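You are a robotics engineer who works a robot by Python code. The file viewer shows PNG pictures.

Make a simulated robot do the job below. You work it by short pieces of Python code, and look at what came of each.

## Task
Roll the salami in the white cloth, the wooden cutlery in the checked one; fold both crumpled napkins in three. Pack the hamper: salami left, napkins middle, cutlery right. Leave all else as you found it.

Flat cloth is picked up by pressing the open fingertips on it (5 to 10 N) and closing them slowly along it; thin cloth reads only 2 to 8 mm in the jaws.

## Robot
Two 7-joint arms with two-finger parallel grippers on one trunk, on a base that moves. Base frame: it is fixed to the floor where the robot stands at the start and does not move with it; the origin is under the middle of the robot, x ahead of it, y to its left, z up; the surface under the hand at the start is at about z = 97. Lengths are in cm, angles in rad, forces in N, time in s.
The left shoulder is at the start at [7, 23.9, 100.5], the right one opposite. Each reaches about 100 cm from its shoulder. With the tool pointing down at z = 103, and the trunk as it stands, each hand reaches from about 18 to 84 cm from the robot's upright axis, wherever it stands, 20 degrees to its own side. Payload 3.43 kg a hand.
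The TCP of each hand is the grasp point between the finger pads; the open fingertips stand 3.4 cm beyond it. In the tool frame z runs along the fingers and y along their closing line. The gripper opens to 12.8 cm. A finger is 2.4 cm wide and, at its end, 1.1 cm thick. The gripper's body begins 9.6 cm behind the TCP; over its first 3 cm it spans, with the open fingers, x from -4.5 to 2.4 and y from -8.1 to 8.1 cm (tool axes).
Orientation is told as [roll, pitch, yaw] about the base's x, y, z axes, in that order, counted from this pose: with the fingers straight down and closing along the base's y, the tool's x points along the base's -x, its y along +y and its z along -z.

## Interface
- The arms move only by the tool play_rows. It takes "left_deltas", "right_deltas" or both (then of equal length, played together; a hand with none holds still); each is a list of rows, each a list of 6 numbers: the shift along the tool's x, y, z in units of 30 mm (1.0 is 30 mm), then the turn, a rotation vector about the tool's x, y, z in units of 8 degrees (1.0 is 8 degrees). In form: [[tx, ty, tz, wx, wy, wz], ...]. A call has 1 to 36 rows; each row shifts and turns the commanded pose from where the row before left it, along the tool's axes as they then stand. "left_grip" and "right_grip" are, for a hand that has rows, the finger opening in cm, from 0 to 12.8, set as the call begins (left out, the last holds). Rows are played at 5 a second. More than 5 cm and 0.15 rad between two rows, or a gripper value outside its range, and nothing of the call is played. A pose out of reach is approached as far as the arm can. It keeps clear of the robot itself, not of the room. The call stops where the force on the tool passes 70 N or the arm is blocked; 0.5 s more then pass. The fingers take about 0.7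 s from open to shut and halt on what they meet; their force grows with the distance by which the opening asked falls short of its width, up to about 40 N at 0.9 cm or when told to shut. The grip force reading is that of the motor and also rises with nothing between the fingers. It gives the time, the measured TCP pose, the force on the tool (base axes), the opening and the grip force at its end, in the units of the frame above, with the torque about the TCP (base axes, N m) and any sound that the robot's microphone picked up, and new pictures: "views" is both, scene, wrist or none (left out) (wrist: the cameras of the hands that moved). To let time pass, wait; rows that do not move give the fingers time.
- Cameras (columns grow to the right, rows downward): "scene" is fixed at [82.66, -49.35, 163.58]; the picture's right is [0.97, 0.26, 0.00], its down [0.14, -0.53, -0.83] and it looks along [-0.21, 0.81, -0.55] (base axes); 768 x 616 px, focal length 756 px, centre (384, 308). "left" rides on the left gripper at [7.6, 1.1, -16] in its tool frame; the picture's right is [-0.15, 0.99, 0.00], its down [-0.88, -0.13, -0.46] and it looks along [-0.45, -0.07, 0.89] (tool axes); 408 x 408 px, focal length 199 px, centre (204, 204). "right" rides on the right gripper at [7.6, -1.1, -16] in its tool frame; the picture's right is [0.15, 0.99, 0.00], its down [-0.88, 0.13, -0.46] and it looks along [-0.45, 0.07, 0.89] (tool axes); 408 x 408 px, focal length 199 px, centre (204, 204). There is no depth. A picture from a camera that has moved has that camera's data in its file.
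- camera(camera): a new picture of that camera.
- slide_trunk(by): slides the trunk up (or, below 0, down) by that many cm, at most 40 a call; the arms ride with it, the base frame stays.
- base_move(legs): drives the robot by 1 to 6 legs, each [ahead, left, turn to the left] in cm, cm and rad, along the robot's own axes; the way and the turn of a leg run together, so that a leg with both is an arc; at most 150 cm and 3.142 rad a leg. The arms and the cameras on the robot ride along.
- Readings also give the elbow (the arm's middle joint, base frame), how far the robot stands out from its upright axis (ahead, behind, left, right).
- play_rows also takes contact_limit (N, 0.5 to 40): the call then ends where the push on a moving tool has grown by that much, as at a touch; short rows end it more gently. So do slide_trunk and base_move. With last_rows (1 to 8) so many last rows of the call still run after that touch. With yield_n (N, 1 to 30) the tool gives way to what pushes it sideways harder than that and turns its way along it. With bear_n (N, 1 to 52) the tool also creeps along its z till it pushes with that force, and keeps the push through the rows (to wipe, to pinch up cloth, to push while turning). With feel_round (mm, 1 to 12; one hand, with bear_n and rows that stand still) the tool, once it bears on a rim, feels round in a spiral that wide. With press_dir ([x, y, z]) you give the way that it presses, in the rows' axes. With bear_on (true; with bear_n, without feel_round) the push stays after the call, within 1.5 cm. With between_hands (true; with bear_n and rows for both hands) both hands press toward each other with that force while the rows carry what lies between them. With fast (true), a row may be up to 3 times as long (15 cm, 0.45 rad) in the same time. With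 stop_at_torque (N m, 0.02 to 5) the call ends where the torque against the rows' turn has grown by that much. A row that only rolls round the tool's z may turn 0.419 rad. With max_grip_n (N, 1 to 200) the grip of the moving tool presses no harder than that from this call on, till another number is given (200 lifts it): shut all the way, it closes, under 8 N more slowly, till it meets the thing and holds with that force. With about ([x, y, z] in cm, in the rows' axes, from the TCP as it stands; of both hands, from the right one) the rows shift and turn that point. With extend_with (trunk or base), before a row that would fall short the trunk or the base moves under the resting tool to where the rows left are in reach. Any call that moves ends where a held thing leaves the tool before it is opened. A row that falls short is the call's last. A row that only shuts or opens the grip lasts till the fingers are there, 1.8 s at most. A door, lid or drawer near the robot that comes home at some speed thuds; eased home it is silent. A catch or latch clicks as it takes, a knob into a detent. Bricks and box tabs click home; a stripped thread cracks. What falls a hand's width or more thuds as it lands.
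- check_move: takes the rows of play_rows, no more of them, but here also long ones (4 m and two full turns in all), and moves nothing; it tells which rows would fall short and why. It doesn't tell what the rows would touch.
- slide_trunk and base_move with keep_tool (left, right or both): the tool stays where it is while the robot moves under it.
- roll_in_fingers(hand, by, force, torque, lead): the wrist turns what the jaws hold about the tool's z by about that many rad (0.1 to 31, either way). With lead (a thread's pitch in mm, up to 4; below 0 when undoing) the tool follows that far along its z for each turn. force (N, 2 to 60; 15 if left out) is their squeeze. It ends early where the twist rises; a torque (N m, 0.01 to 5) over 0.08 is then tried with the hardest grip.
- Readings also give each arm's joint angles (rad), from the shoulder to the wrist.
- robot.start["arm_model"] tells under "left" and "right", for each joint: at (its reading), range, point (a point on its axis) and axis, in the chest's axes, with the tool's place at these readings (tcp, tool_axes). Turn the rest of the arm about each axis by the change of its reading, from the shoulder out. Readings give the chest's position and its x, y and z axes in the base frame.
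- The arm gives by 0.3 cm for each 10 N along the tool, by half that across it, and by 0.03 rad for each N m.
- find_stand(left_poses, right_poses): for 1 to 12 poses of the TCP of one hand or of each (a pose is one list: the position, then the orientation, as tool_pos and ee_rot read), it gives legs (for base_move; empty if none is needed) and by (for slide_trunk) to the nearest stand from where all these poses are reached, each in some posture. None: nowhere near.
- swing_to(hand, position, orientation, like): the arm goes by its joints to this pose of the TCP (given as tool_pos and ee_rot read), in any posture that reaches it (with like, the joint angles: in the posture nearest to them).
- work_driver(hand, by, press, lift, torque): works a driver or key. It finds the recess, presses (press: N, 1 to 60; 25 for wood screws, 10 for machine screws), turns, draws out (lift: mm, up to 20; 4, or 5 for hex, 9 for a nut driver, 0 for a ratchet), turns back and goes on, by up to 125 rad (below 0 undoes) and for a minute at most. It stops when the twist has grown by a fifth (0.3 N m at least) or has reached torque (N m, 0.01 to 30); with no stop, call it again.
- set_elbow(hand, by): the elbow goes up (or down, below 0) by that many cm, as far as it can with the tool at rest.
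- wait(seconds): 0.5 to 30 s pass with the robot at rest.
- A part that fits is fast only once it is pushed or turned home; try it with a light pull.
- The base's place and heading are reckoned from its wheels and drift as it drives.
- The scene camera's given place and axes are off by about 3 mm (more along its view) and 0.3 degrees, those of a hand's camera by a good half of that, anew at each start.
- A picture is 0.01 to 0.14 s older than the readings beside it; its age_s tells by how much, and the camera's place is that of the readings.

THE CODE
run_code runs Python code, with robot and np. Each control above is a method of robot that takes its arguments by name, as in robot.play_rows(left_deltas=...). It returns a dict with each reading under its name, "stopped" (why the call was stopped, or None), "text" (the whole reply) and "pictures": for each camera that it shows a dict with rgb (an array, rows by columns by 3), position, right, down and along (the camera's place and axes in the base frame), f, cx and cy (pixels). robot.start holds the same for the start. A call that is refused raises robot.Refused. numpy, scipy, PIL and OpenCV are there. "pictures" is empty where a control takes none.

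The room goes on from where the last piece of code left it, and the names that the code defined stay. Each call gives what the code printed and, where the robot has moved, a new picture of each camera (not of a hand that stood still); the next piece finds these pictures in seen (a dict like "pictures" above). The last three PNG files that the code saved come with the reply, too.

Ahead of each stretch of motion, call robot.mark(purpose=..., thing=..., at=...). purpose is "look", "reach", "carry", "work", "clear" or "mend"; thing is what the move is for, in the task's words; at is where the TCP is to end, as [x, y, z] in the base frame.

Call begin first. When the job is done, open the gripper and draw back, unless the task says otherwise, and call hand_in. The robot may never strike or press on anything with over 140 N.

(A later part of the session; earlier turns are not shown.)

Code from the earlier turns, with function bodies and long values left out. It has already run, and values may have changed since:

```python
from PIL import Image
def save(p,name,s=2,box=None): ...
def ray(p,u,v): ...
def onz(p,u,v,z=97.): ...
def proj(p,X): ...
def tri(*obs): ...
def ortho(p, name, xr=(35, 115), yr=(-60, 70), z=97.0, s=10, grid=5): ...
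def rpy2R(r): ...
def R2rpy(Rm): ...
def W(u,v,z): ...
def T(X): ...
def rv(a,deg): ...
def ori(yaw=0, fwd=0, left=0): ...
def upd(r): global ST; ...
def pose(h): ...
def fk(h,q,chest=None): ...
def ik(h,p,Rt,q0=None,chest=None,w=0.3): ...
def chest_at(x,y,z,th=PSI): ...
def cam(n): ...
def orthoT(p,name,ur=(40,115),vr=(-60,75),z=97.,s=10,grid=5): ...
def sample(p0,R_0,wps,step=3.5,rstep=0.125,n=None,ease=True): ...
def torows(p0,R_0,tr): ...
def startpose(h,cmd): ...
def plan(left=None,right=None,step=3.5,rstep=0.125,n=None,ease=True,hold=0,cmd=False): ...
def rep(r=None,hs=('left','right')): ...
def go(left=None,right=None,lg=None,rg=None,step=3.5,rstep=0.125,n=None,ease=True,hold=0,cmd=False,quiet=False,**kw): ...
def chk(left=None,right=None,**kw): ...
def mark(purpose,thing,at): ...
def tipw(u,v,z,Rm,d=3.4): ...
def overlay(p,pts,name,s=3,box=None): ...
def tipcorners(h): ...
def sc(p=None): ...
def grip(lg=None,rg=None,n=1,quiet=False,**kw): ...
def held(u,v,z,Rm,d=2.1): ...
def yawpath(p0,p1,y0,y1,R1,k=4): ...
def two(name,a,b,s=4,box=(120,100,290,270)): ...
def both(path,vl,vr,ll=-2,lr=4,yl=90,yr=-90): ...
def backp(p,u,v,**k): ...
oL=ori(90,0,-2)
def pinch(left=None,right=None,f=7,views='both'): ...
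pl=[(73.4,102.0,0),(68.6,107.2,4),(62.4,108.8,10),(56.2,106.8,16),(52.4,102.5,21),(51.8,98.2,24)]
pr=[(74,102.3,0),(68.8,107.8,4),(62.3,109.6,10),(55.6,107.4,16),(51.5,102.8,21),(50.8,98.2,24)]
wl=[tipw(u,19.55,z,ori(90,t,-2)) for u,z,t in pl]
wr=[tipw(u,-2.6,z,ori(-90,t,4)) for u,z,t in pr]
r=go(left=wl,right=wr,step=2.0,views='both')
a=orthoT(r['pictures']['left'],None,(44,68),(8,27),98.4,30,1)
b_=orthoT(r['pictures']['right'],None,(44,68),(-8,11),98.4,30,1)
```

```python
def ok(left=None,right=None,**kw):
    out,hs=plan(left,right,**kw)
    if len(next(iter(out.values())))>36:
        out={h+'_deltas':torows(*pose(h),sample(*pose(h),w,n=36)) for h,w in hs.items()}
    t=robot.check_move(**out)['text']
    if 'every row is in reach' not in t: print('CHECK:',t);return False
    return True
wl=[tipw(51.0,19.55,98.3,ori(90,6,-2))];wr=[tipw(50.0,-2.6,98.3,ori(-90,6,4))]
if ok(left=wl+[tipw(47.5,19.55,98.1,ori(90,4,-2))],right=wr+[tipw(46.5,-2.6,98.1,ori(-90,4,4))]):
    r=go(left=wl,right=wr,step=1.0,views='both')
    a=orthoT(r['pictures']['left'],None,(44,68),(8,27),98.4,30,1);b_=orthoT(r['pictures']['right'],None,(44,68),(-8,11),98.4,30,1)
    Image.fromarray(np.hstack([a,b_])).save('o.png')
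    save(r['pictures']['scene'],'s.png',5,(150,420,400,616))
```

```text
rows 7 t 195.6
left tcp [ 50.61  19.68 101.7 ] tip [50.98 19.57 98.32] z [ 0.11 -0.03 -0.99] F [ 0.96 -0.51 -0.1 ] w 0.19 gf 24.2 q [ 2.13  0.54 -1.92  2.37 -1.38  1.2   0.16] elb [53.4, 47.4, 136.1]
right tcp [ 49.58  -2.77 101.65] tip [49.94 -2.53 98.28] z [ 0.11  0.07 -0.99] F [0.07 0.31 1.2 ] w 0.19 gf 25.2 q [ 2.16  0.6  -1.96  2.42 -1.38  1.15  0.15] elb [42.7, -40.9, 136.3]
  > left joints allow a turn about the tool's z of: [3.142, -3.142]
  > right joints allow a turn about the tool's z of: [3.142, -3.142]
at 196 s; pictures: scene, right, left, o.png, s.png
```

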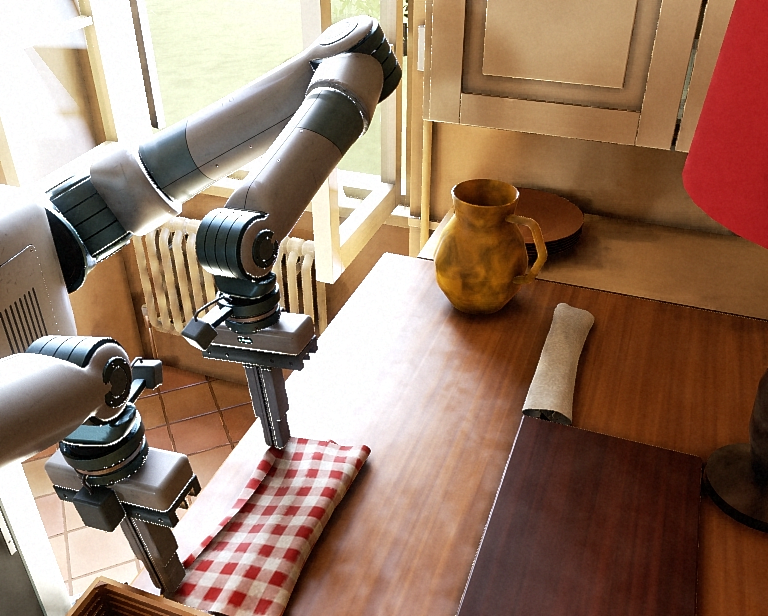

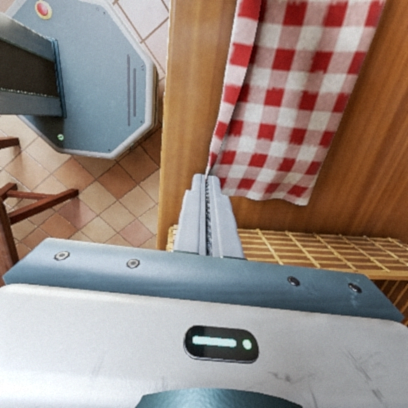

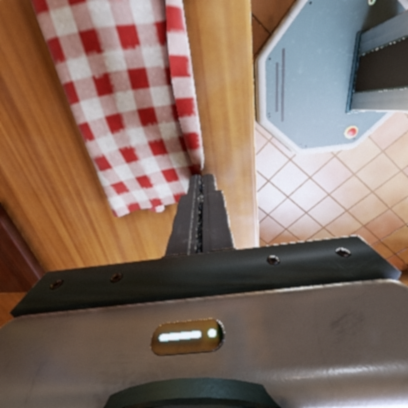

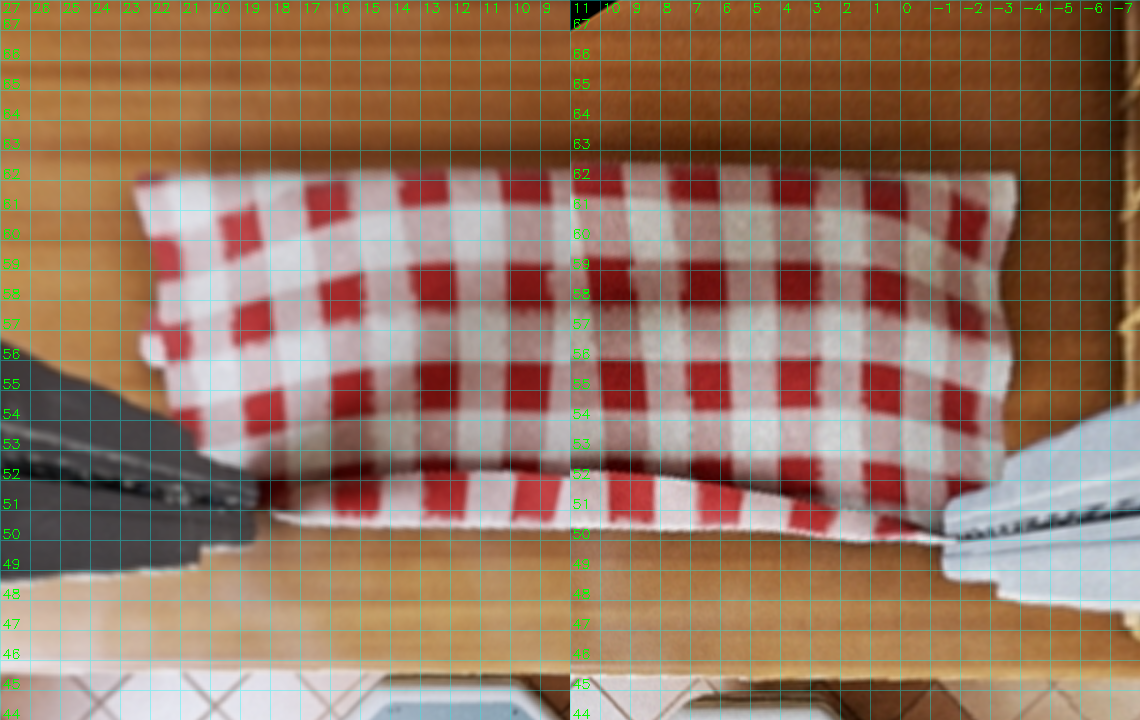

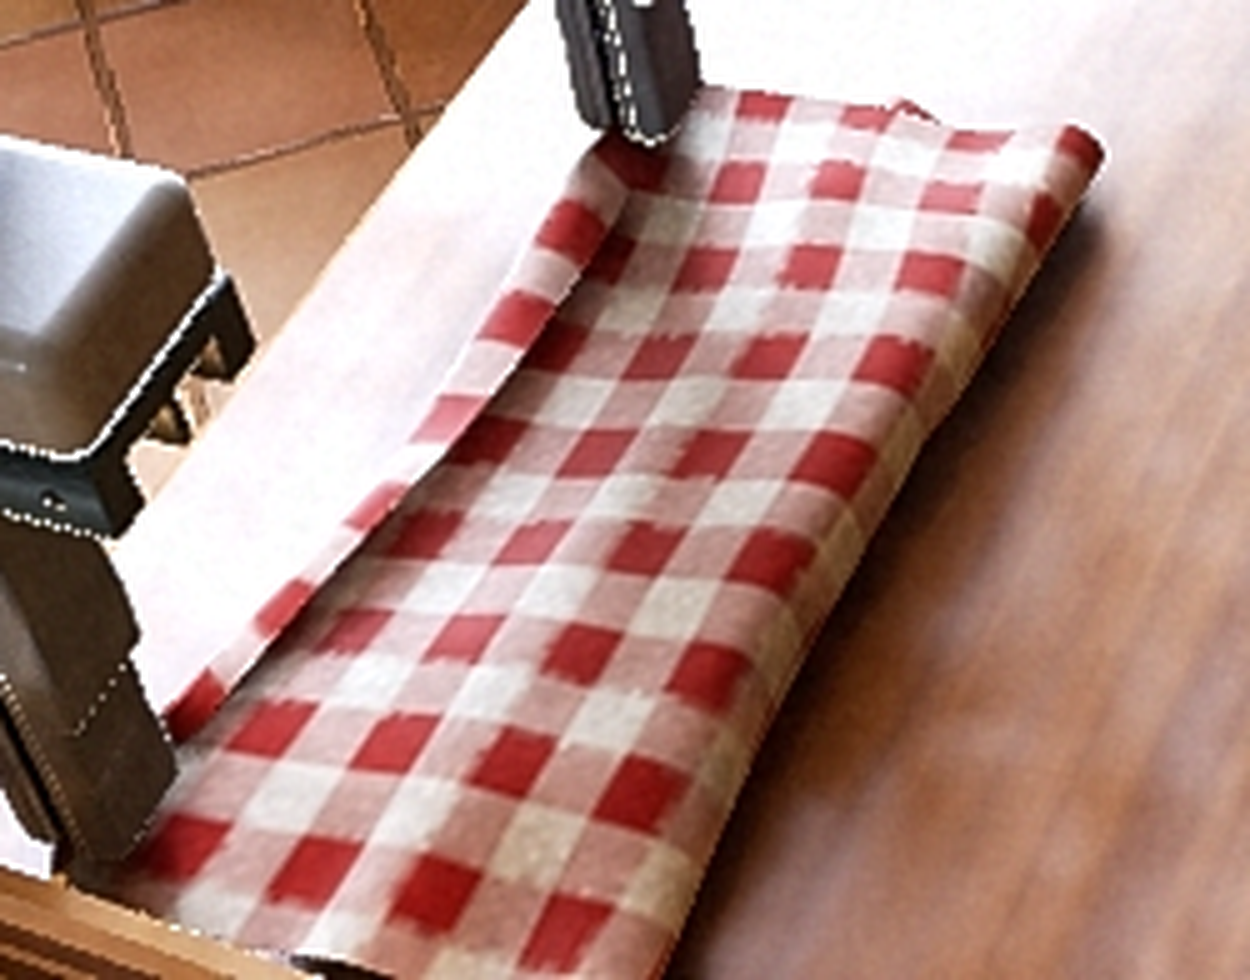

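```python
r=go(left=[tipw(50.3,19.55,98.0,ori(90,6,-2))],right=[tipw(49.3,-2.6,98.0,ori(-90,6,4))],step=.5,quiet=True)
mark('clear','checked cloth',tipw(47,19.5,101,ori(90,3,-2))[0])
r=grip(lg=1.3,rg=1.3,n=2,quiet=True)
wl=[tipw(48.3,19.55,97.9,ori(90,5,-2)),tipw(46.8,19.8,98.8,ori(90,3,-2)),tipw(47.2,21,102.5,ori(90,2,-2))]
wr=[tipw(47.4,-2.6,97.9,ori(-90,4,4)),tipw(46.2,-2.6,98.8,ori(-90,2,4)),tipw(46.8,-2,102.5,ori(-90,1,4))]
if ok(left=wl,right=wr):
    r=go(left=wl,right=wr,step=1.2,quiet=True)
    oVr=ori(-90)
    mark('reach','cutlery roll',tipw(58.8,9.5,97.5,oVr)[0])
    wl=[tipw(52,42,108,ori(90))];wr=[tipw(52,3,104,oVr),tipw(58.7,9.5,102.5,oVr)]
    if ok(left=wl,right=wr):
        r=go(left=wl,right=wr,rg=9.0,step=3,views='both')
        orthoT(r['pictures']['right'],'o.png',(44,68),(-8,27),98.2,30,1)
        save(r['pictures']['scene'],'s.png',5,(150,420,400,616))
```

```text
rows 9 t 202.5
left tcp [ 51.98  42.   111.46] tip [ 51.97  42.02 108.06] z [-0.    0.01 -1.  ] F [ 0.32 -1.17 -0.1 ] w 1.3 gf 0.1 q [ 2.31  1.08 -1.91  2.19 -1.11  1.65 -0.51] elb [39.7, 66.0, 131.4]
right tcp [ 58.66   9.61 105.86] tip [ 58.65   9.61 102.46] z [-0. -0. -1.] F [-0.39 -0.14  0.8 ] w 9.0 gf 0.1 q [ 2.11  0.26 -1.88  1.87 -1.1   1.29 -0.11] elb [49.3, -27.8, 137.5]
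  > left joints allow a turn about the tool's z of: [2.618, -3.665]
  > right joints allow a turn about the tool's z of: [3.665, -2.967]
at 203 s; pictures: scene, right, left, o.png, s.png
```

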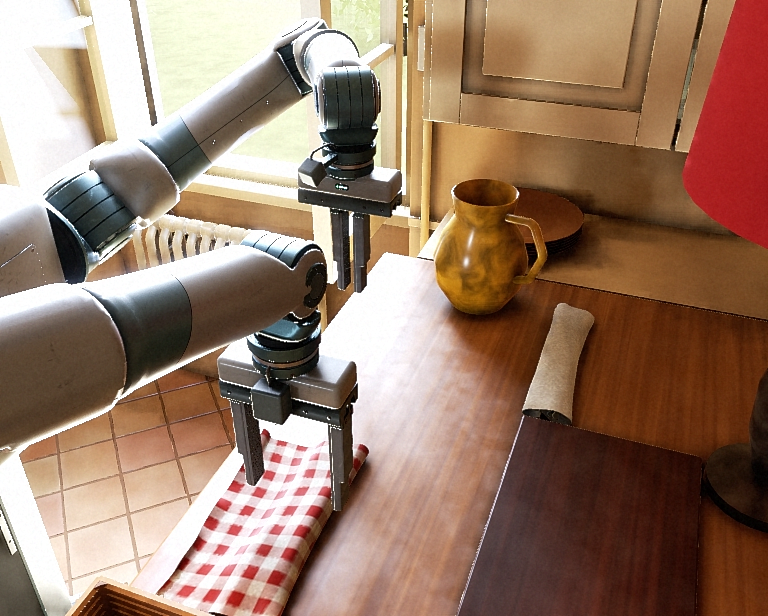

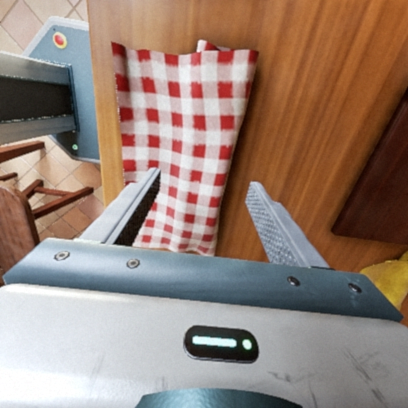

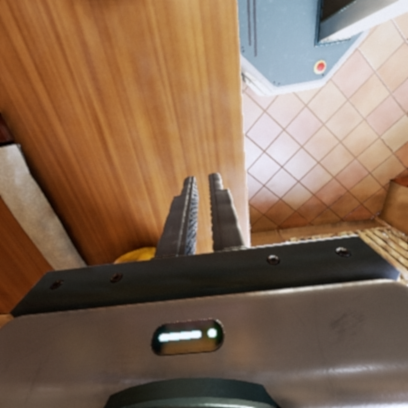

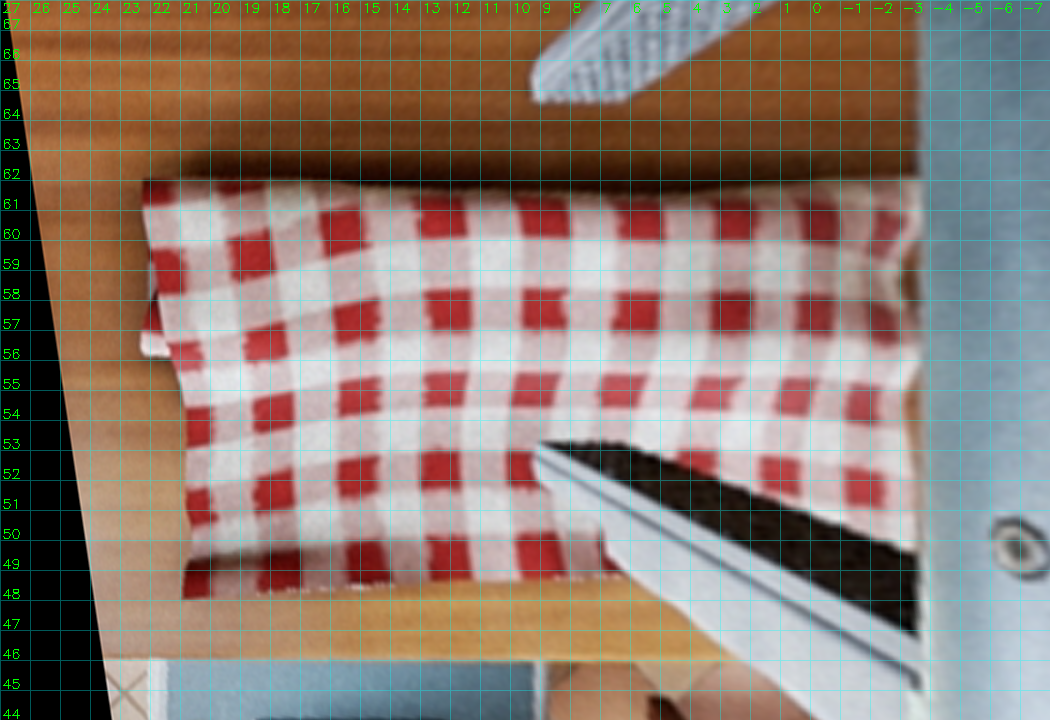

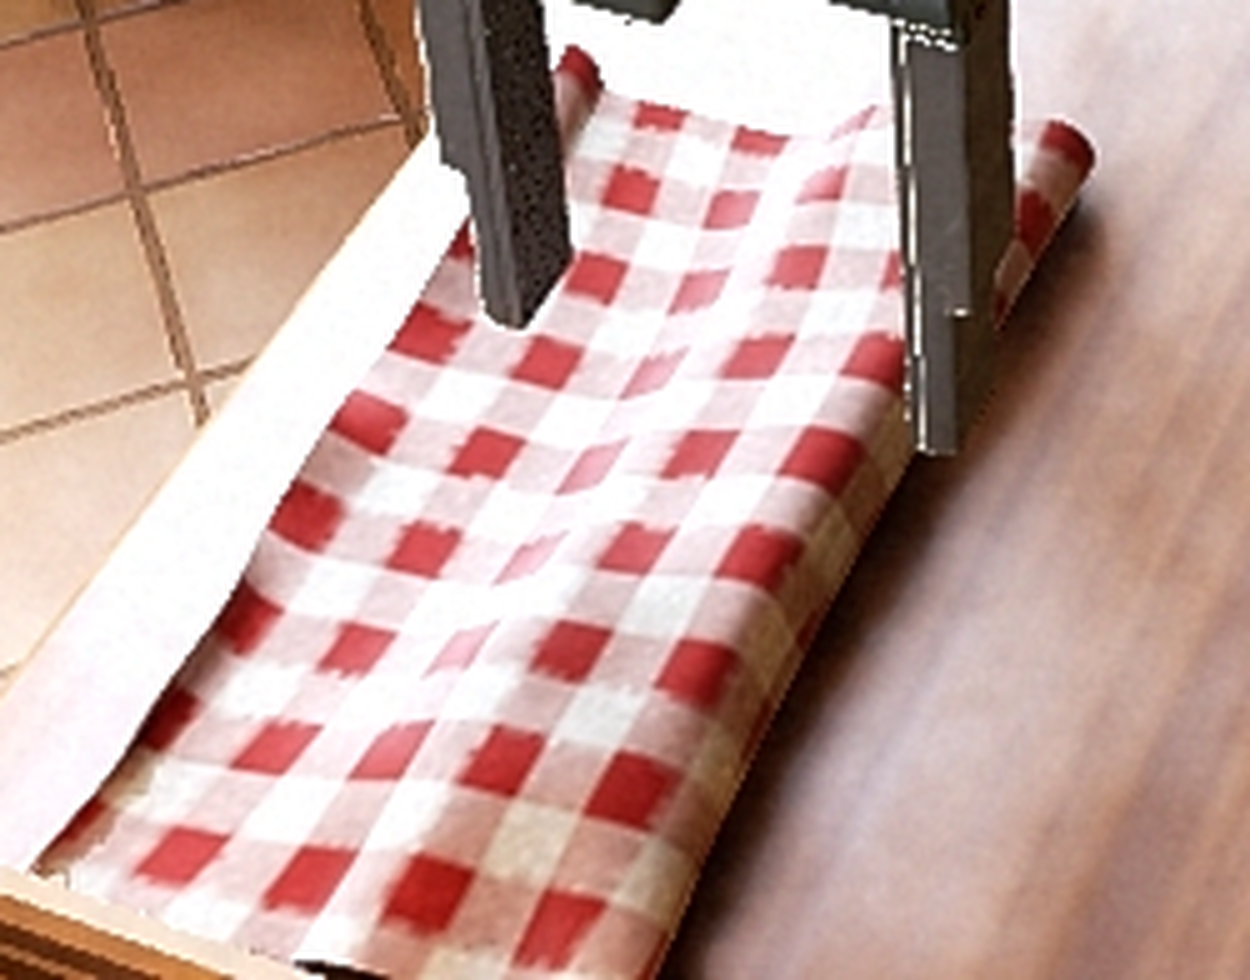

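```python
r=go(right=[tipw(58.9,9.5,97.45,oVr)],step=1.5,contact_limit=4)
if not r['stopped']:
    r=grip(rg=0,max_grip_n=12,views='both')
    save(r['pictures']['scene'],'s.png',5,(150,420,400,616))
    orthoT(r['pictures']['right'],'o.png',(44,68),(-8,27),98.2,30,1)
    wr=[tipw(59,9.5,102,oVr),tipw(64,10.5,107,oVr),tipw(78,15,108,ori(-90,8)),tipw(88.5,16.5,107,ori(-90,15)),tipw(82,16.5,98.8,oVr)]
    ok(right=wr)
```

```text
rows 5 t 205.3
right tcp [ 58.85   9.42 100.87] tip [58.85  9.44 97.47] z [-0.  0. -1.] F [ 0.34 -0.37  1.3 ] w 9.0 gf 0.1 q [ 2.05  0.26 -1.94  1.92 -1.19  1.21 -0.07] elb [50.6, -27.8, 135.1]
  > right joints allow a turn about the tool's z of: [3.665, -2.967]
right tcp [ 58.85   9.45 100.97] tip [58.85  9.45 97.57] z [ 0.  0. -1.] F [-0.6   0.95  3.8 ] w 3.43 gf 8.5 q [ 2.05  0.26 -1.93  1.91 -1.19  1.22 -0.07] elb [50.6, -27.7, 135.2]
  > left_mean force: [0.1, -0.99, -0.14]
  > right_mean force: [-0.13, 0.24, 0.96]
  > right joints allow a turn about the tool's z of: [3.665, -2.967]
at 211 s; pictures: scene, right, s.png, o.png
```

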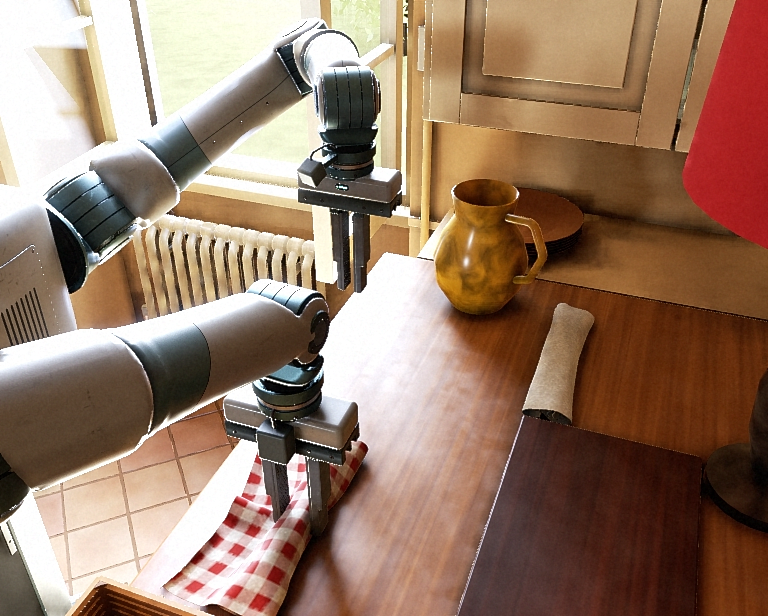

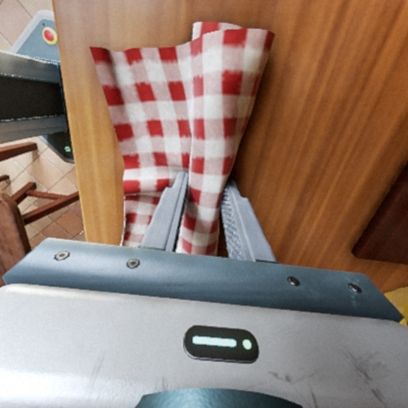

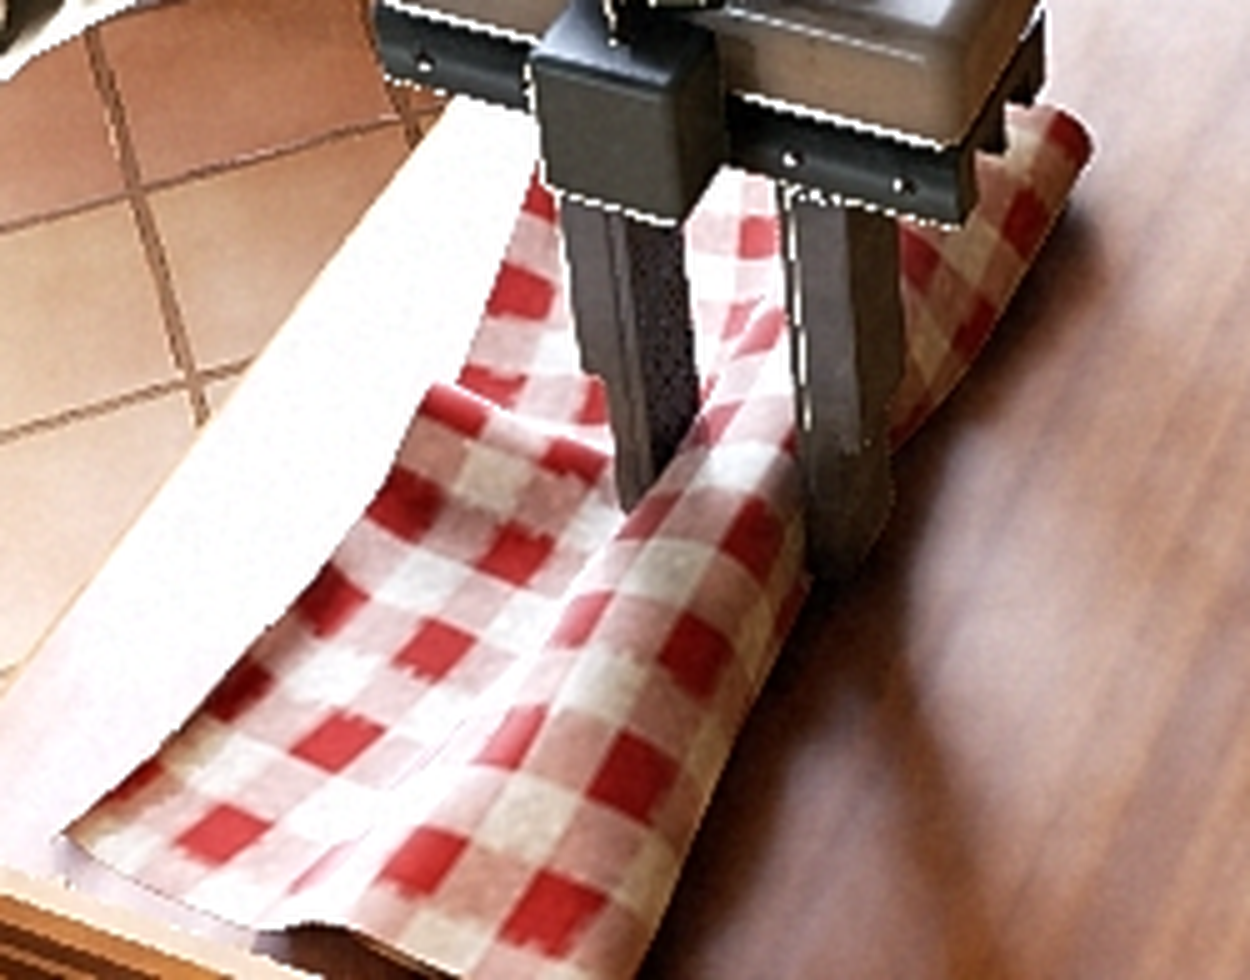

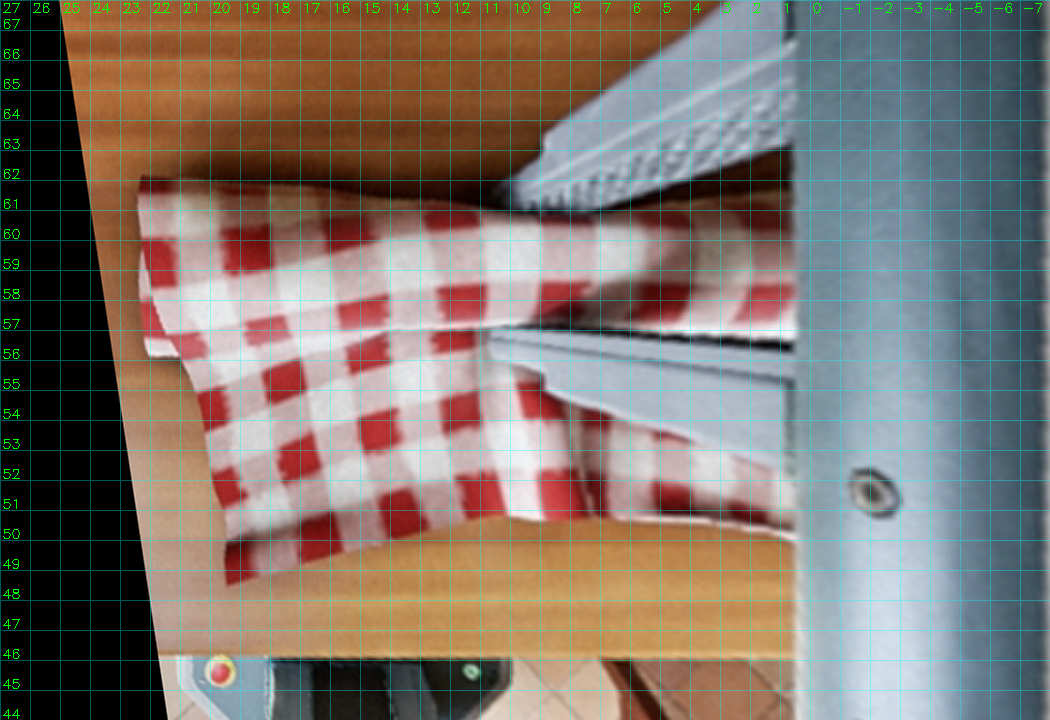

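```python
wr=[tipw(58.9,9.5,101.5,oVr)+(1.5,),tipw(62,10.3,106.5,oVr)+(2.,),tipw(77,15,108,ori(-90,7)),tipw(88.3,16.5,107.2,ori(-90,14))]
mark('carry','cutlery roll',tipw(82,16.5,98.8,oVr)[0])
r=go(right=wr,step=2.6,views='both')
save(r['pictures']['scene'],'s.png',5,(470,380,720,616))
save(r['pictures']['right'],'r.png',3,(60,0,350,270))
```

```text
rows 18 t 214.3
STOPPED stopped in row 14 (right hand): the held thing left the tool; the commanded pose is now the measured one
right tcp [ 79.17  15.36 111.28] tip [ 79.68  15.37 107.92] z [ 0.15  0.   -0.99] F [-0.11  1.09  0.3 ] w 1.31 gf 0.0 q [ 2.02  0.   -1.88  1.07 -1.16  1.45 -0.57] elb [52.8, -16.9, 134.2]
  > right joints allow a turn about the tool's z of: [3.84, -2.443]
  > stopped in row 14 (right hand): the held thing left the tool; the commanded pose is now the measured one
at 214 s; pictures: scene, right, s.png, r.png
```

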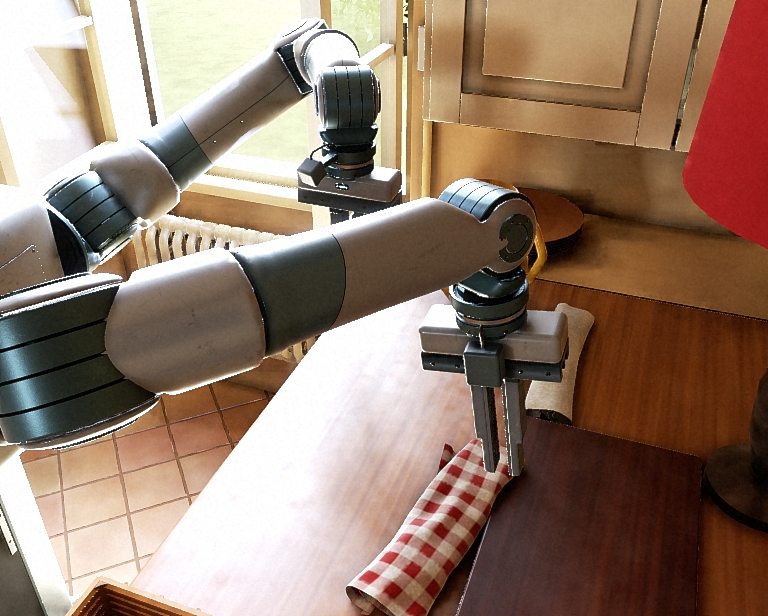

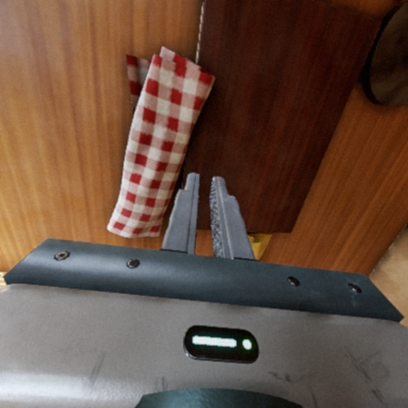

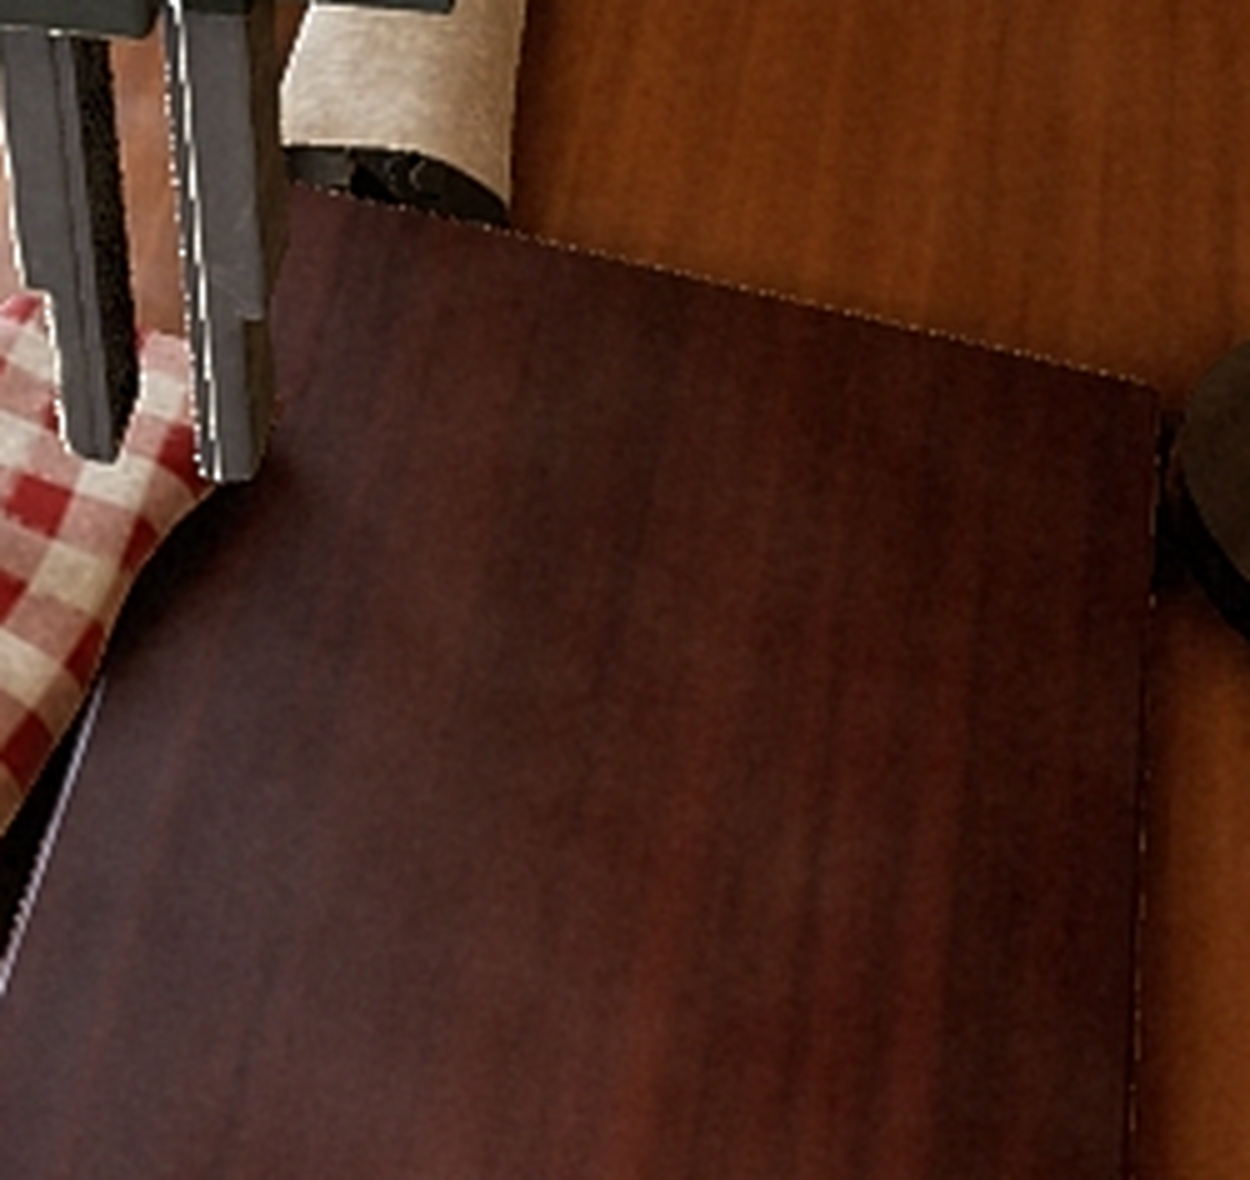

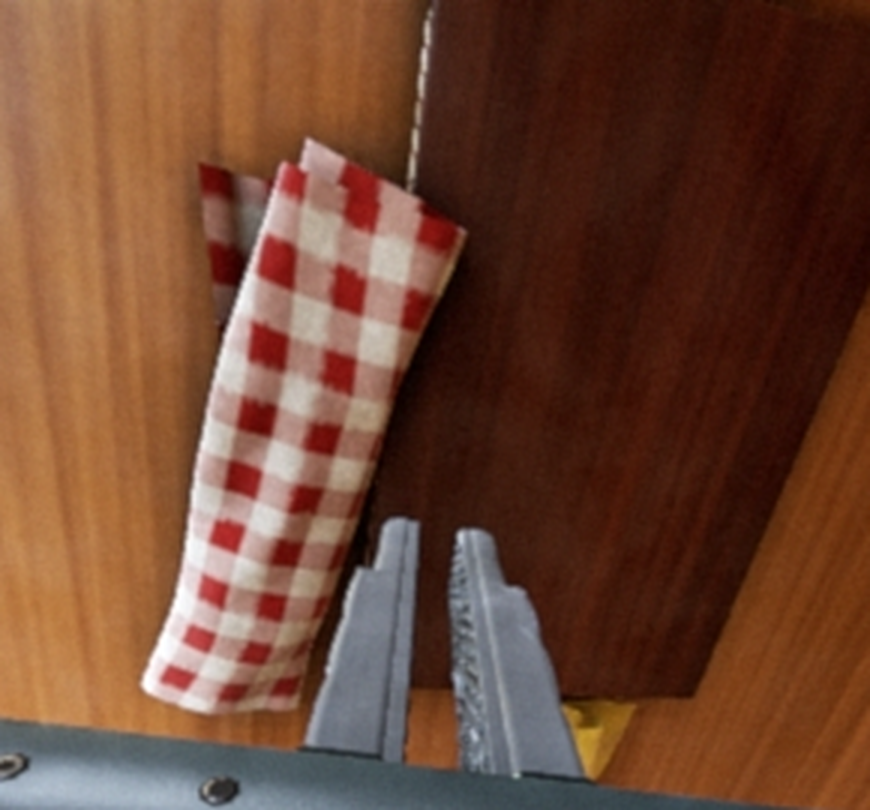

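```python
print(r['text'])
orthoT(seen['right'],'o.png',(64,88),(-4,32),98.2,30,1)
save(seen['scene'],'s.png',6,(325,420,535,616))
```

```text
t: 214.3
left_tool_pos: [55.92, 36.58, 111.53]
left_ee_rot: [0.003, -0.005, 1.468]
left_force: [0.7, -0.9, -0.8]
left_wrist_torque: [0.14, 0.1, -0.01]
left_gripper_width: 1.3
left_grasp_force: 0.1
left_joint angles: [2.318, 1.075, -1.909, 2.187, -1.108, 1.653, -0.504]
left_elbow: [39.7, 65.9, 131.4]
right_tool_pos: [80.31, 7.38, 111.28]
right_ee_rot: [0.15, 0.003, -1.67]
right_force: [0.0, 1.1, 0.3]
right_wrist_torque: [-0.22, 0.0, -0.04]
right_gripper_width: 1.31
right_grasp_force: 0.0
right_joint angles: [2.019, 0.002, -1.876, 1.07, -1.162, 1.452, -0.574]
right_elbow: [52.8, -16.9, 134.2]
right joints allow a turn about the tool's z of: [3.84, -2.443]
trunk travel left (down, up): [-64.5, 29.5]
robot x, y, heading: [9.08, 8.71, -0.1]
stands out: [76.0, 30.0, 68.0, 30.0]
chest position: [9.58, 8.66, 116.49]
chest axes: [[0.995, -0.1002, -0.004], [0.1002, 0.995, -0.0018], [0.0041, 0.0014, 1.0]]
stopped in row 14 (right hand): the held thing left the tool; the commanded pose is now the measured one
at 214 s; pictures: o.png, s.png
```

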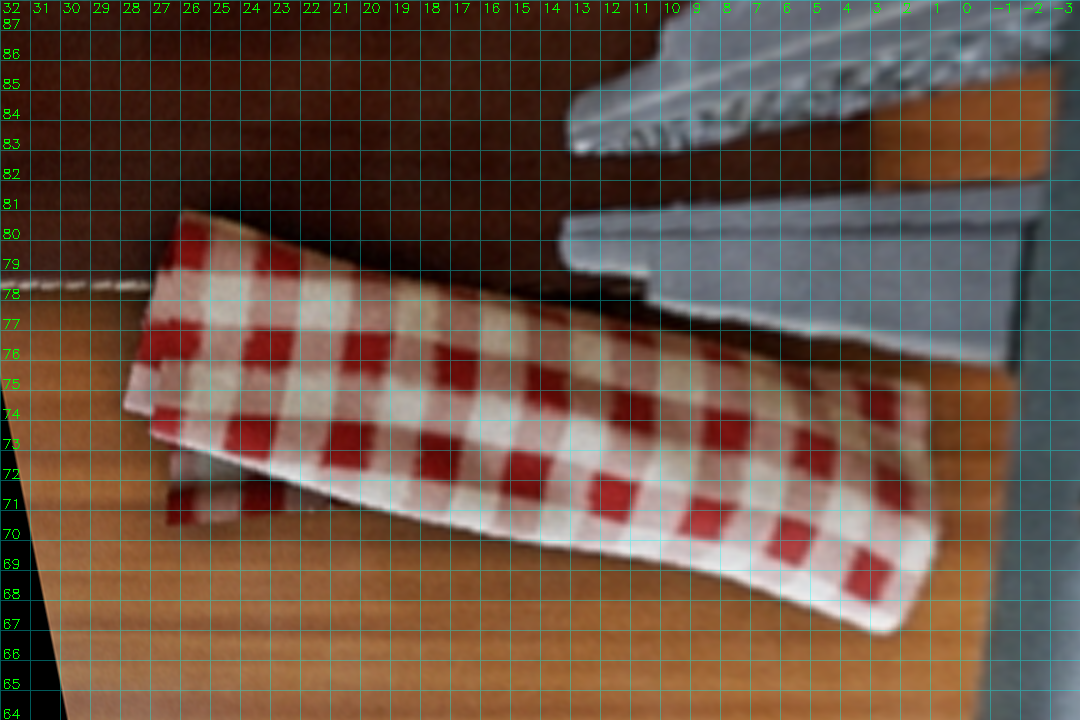

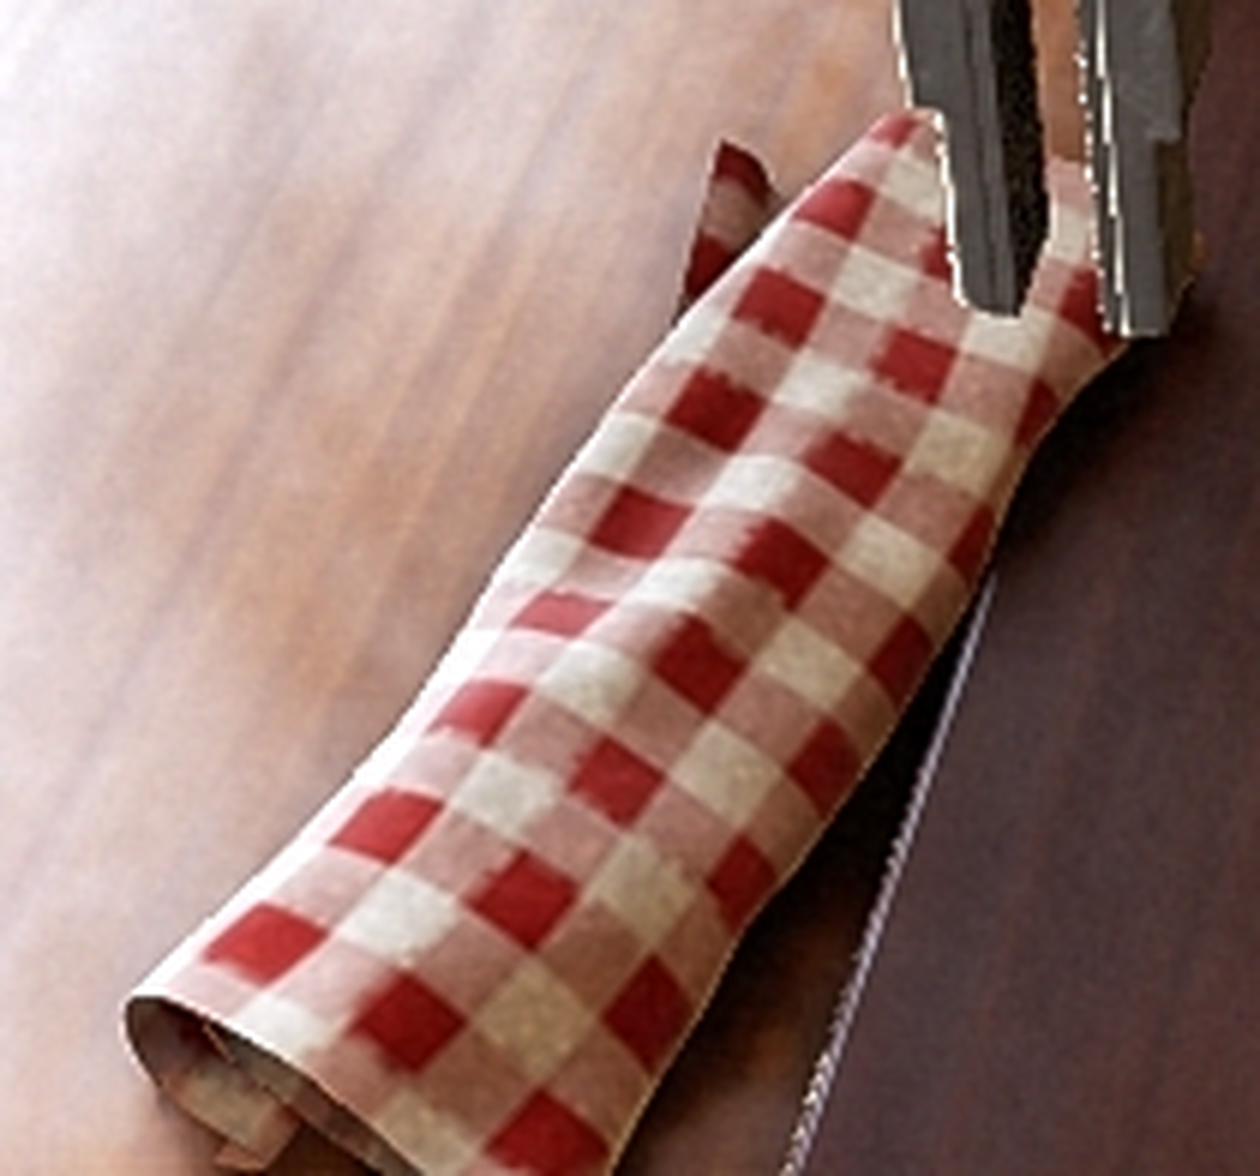

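```python
oC=ori(-103)
mark('mend','cutlery roll',tipw(72.8,14.7,97.4,oC)[0])
r=go(right=[tipw(74.5,14.5,103.5,oC),tipw(73.9,14.5,101,oC)],rg=9.8,step=2.5,views='wrist')
orthoT(r['pictures']['right'],'o0.png',(64,88),(-4,32),98.6,30,1)
r=go(right=[tipw(73.9,14.5,98.65,oC)],step=1.2,contact_limit=4)
if not r['stopped']:
    r=go(right=[tipw(72.3,14.85,98.65,oC)],rg=7.0,n=4,hold=1,views='both')
    orthoT(r['pictures']['right'],'o.png',(64,88),(-4,32),98.6,30,1)
    save(r['pictures']['scene'],'s.png',6,(315,420,525,616))
```

```text
rows 6 t 216.2
right tcp [ 73.91  14.51 104.4 ] tip [ 73.9   14.51 101.  ] z [-0.  0. -1.] F [-0.24  0.38  1.  ] w 9.77 gf 0.0 q [ 1.96  0.06 -1.9   1.25 -1.1   1.42 -0.26] elb [53.7, -19.5, 131.8]
  > right joints allow a turn about the tool's z of: [3.665, -2.793]
rows 4 t 217.7
right tcp [ 73.88  14.51 102.09] tip [73.87 14.51 98.69] z [-0.  0. -1.] F [0.44 0.65 0.5 ] w 9.77 gf 0.0 q [ 1.93  0.06 -1.92  1.27 -1.13  1.39 -0.24] elb [54.1, -19.7, 130.6]
  > right joints allow a turn about the tool's z of: [3.491, -2.793]
rows 5 t 219.7
right tcp [ 72.31  14.85 102.03] tip [72.32 14.84 98.63] z [ 0. -0. -1.] F [-0.2   0.99 -0.1 ] w 7.08 gf 0.1 q [ 1.95  0.07 -1.92  1.33 -1.13  1.36 -0.19] elb [53.8, -19.9, 131.4]
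  > right joints allow a turn about the tool's z of: [3.491, -2.793]
at 220 s; pictures: scene, right, o0.png, o.png, s.png
```

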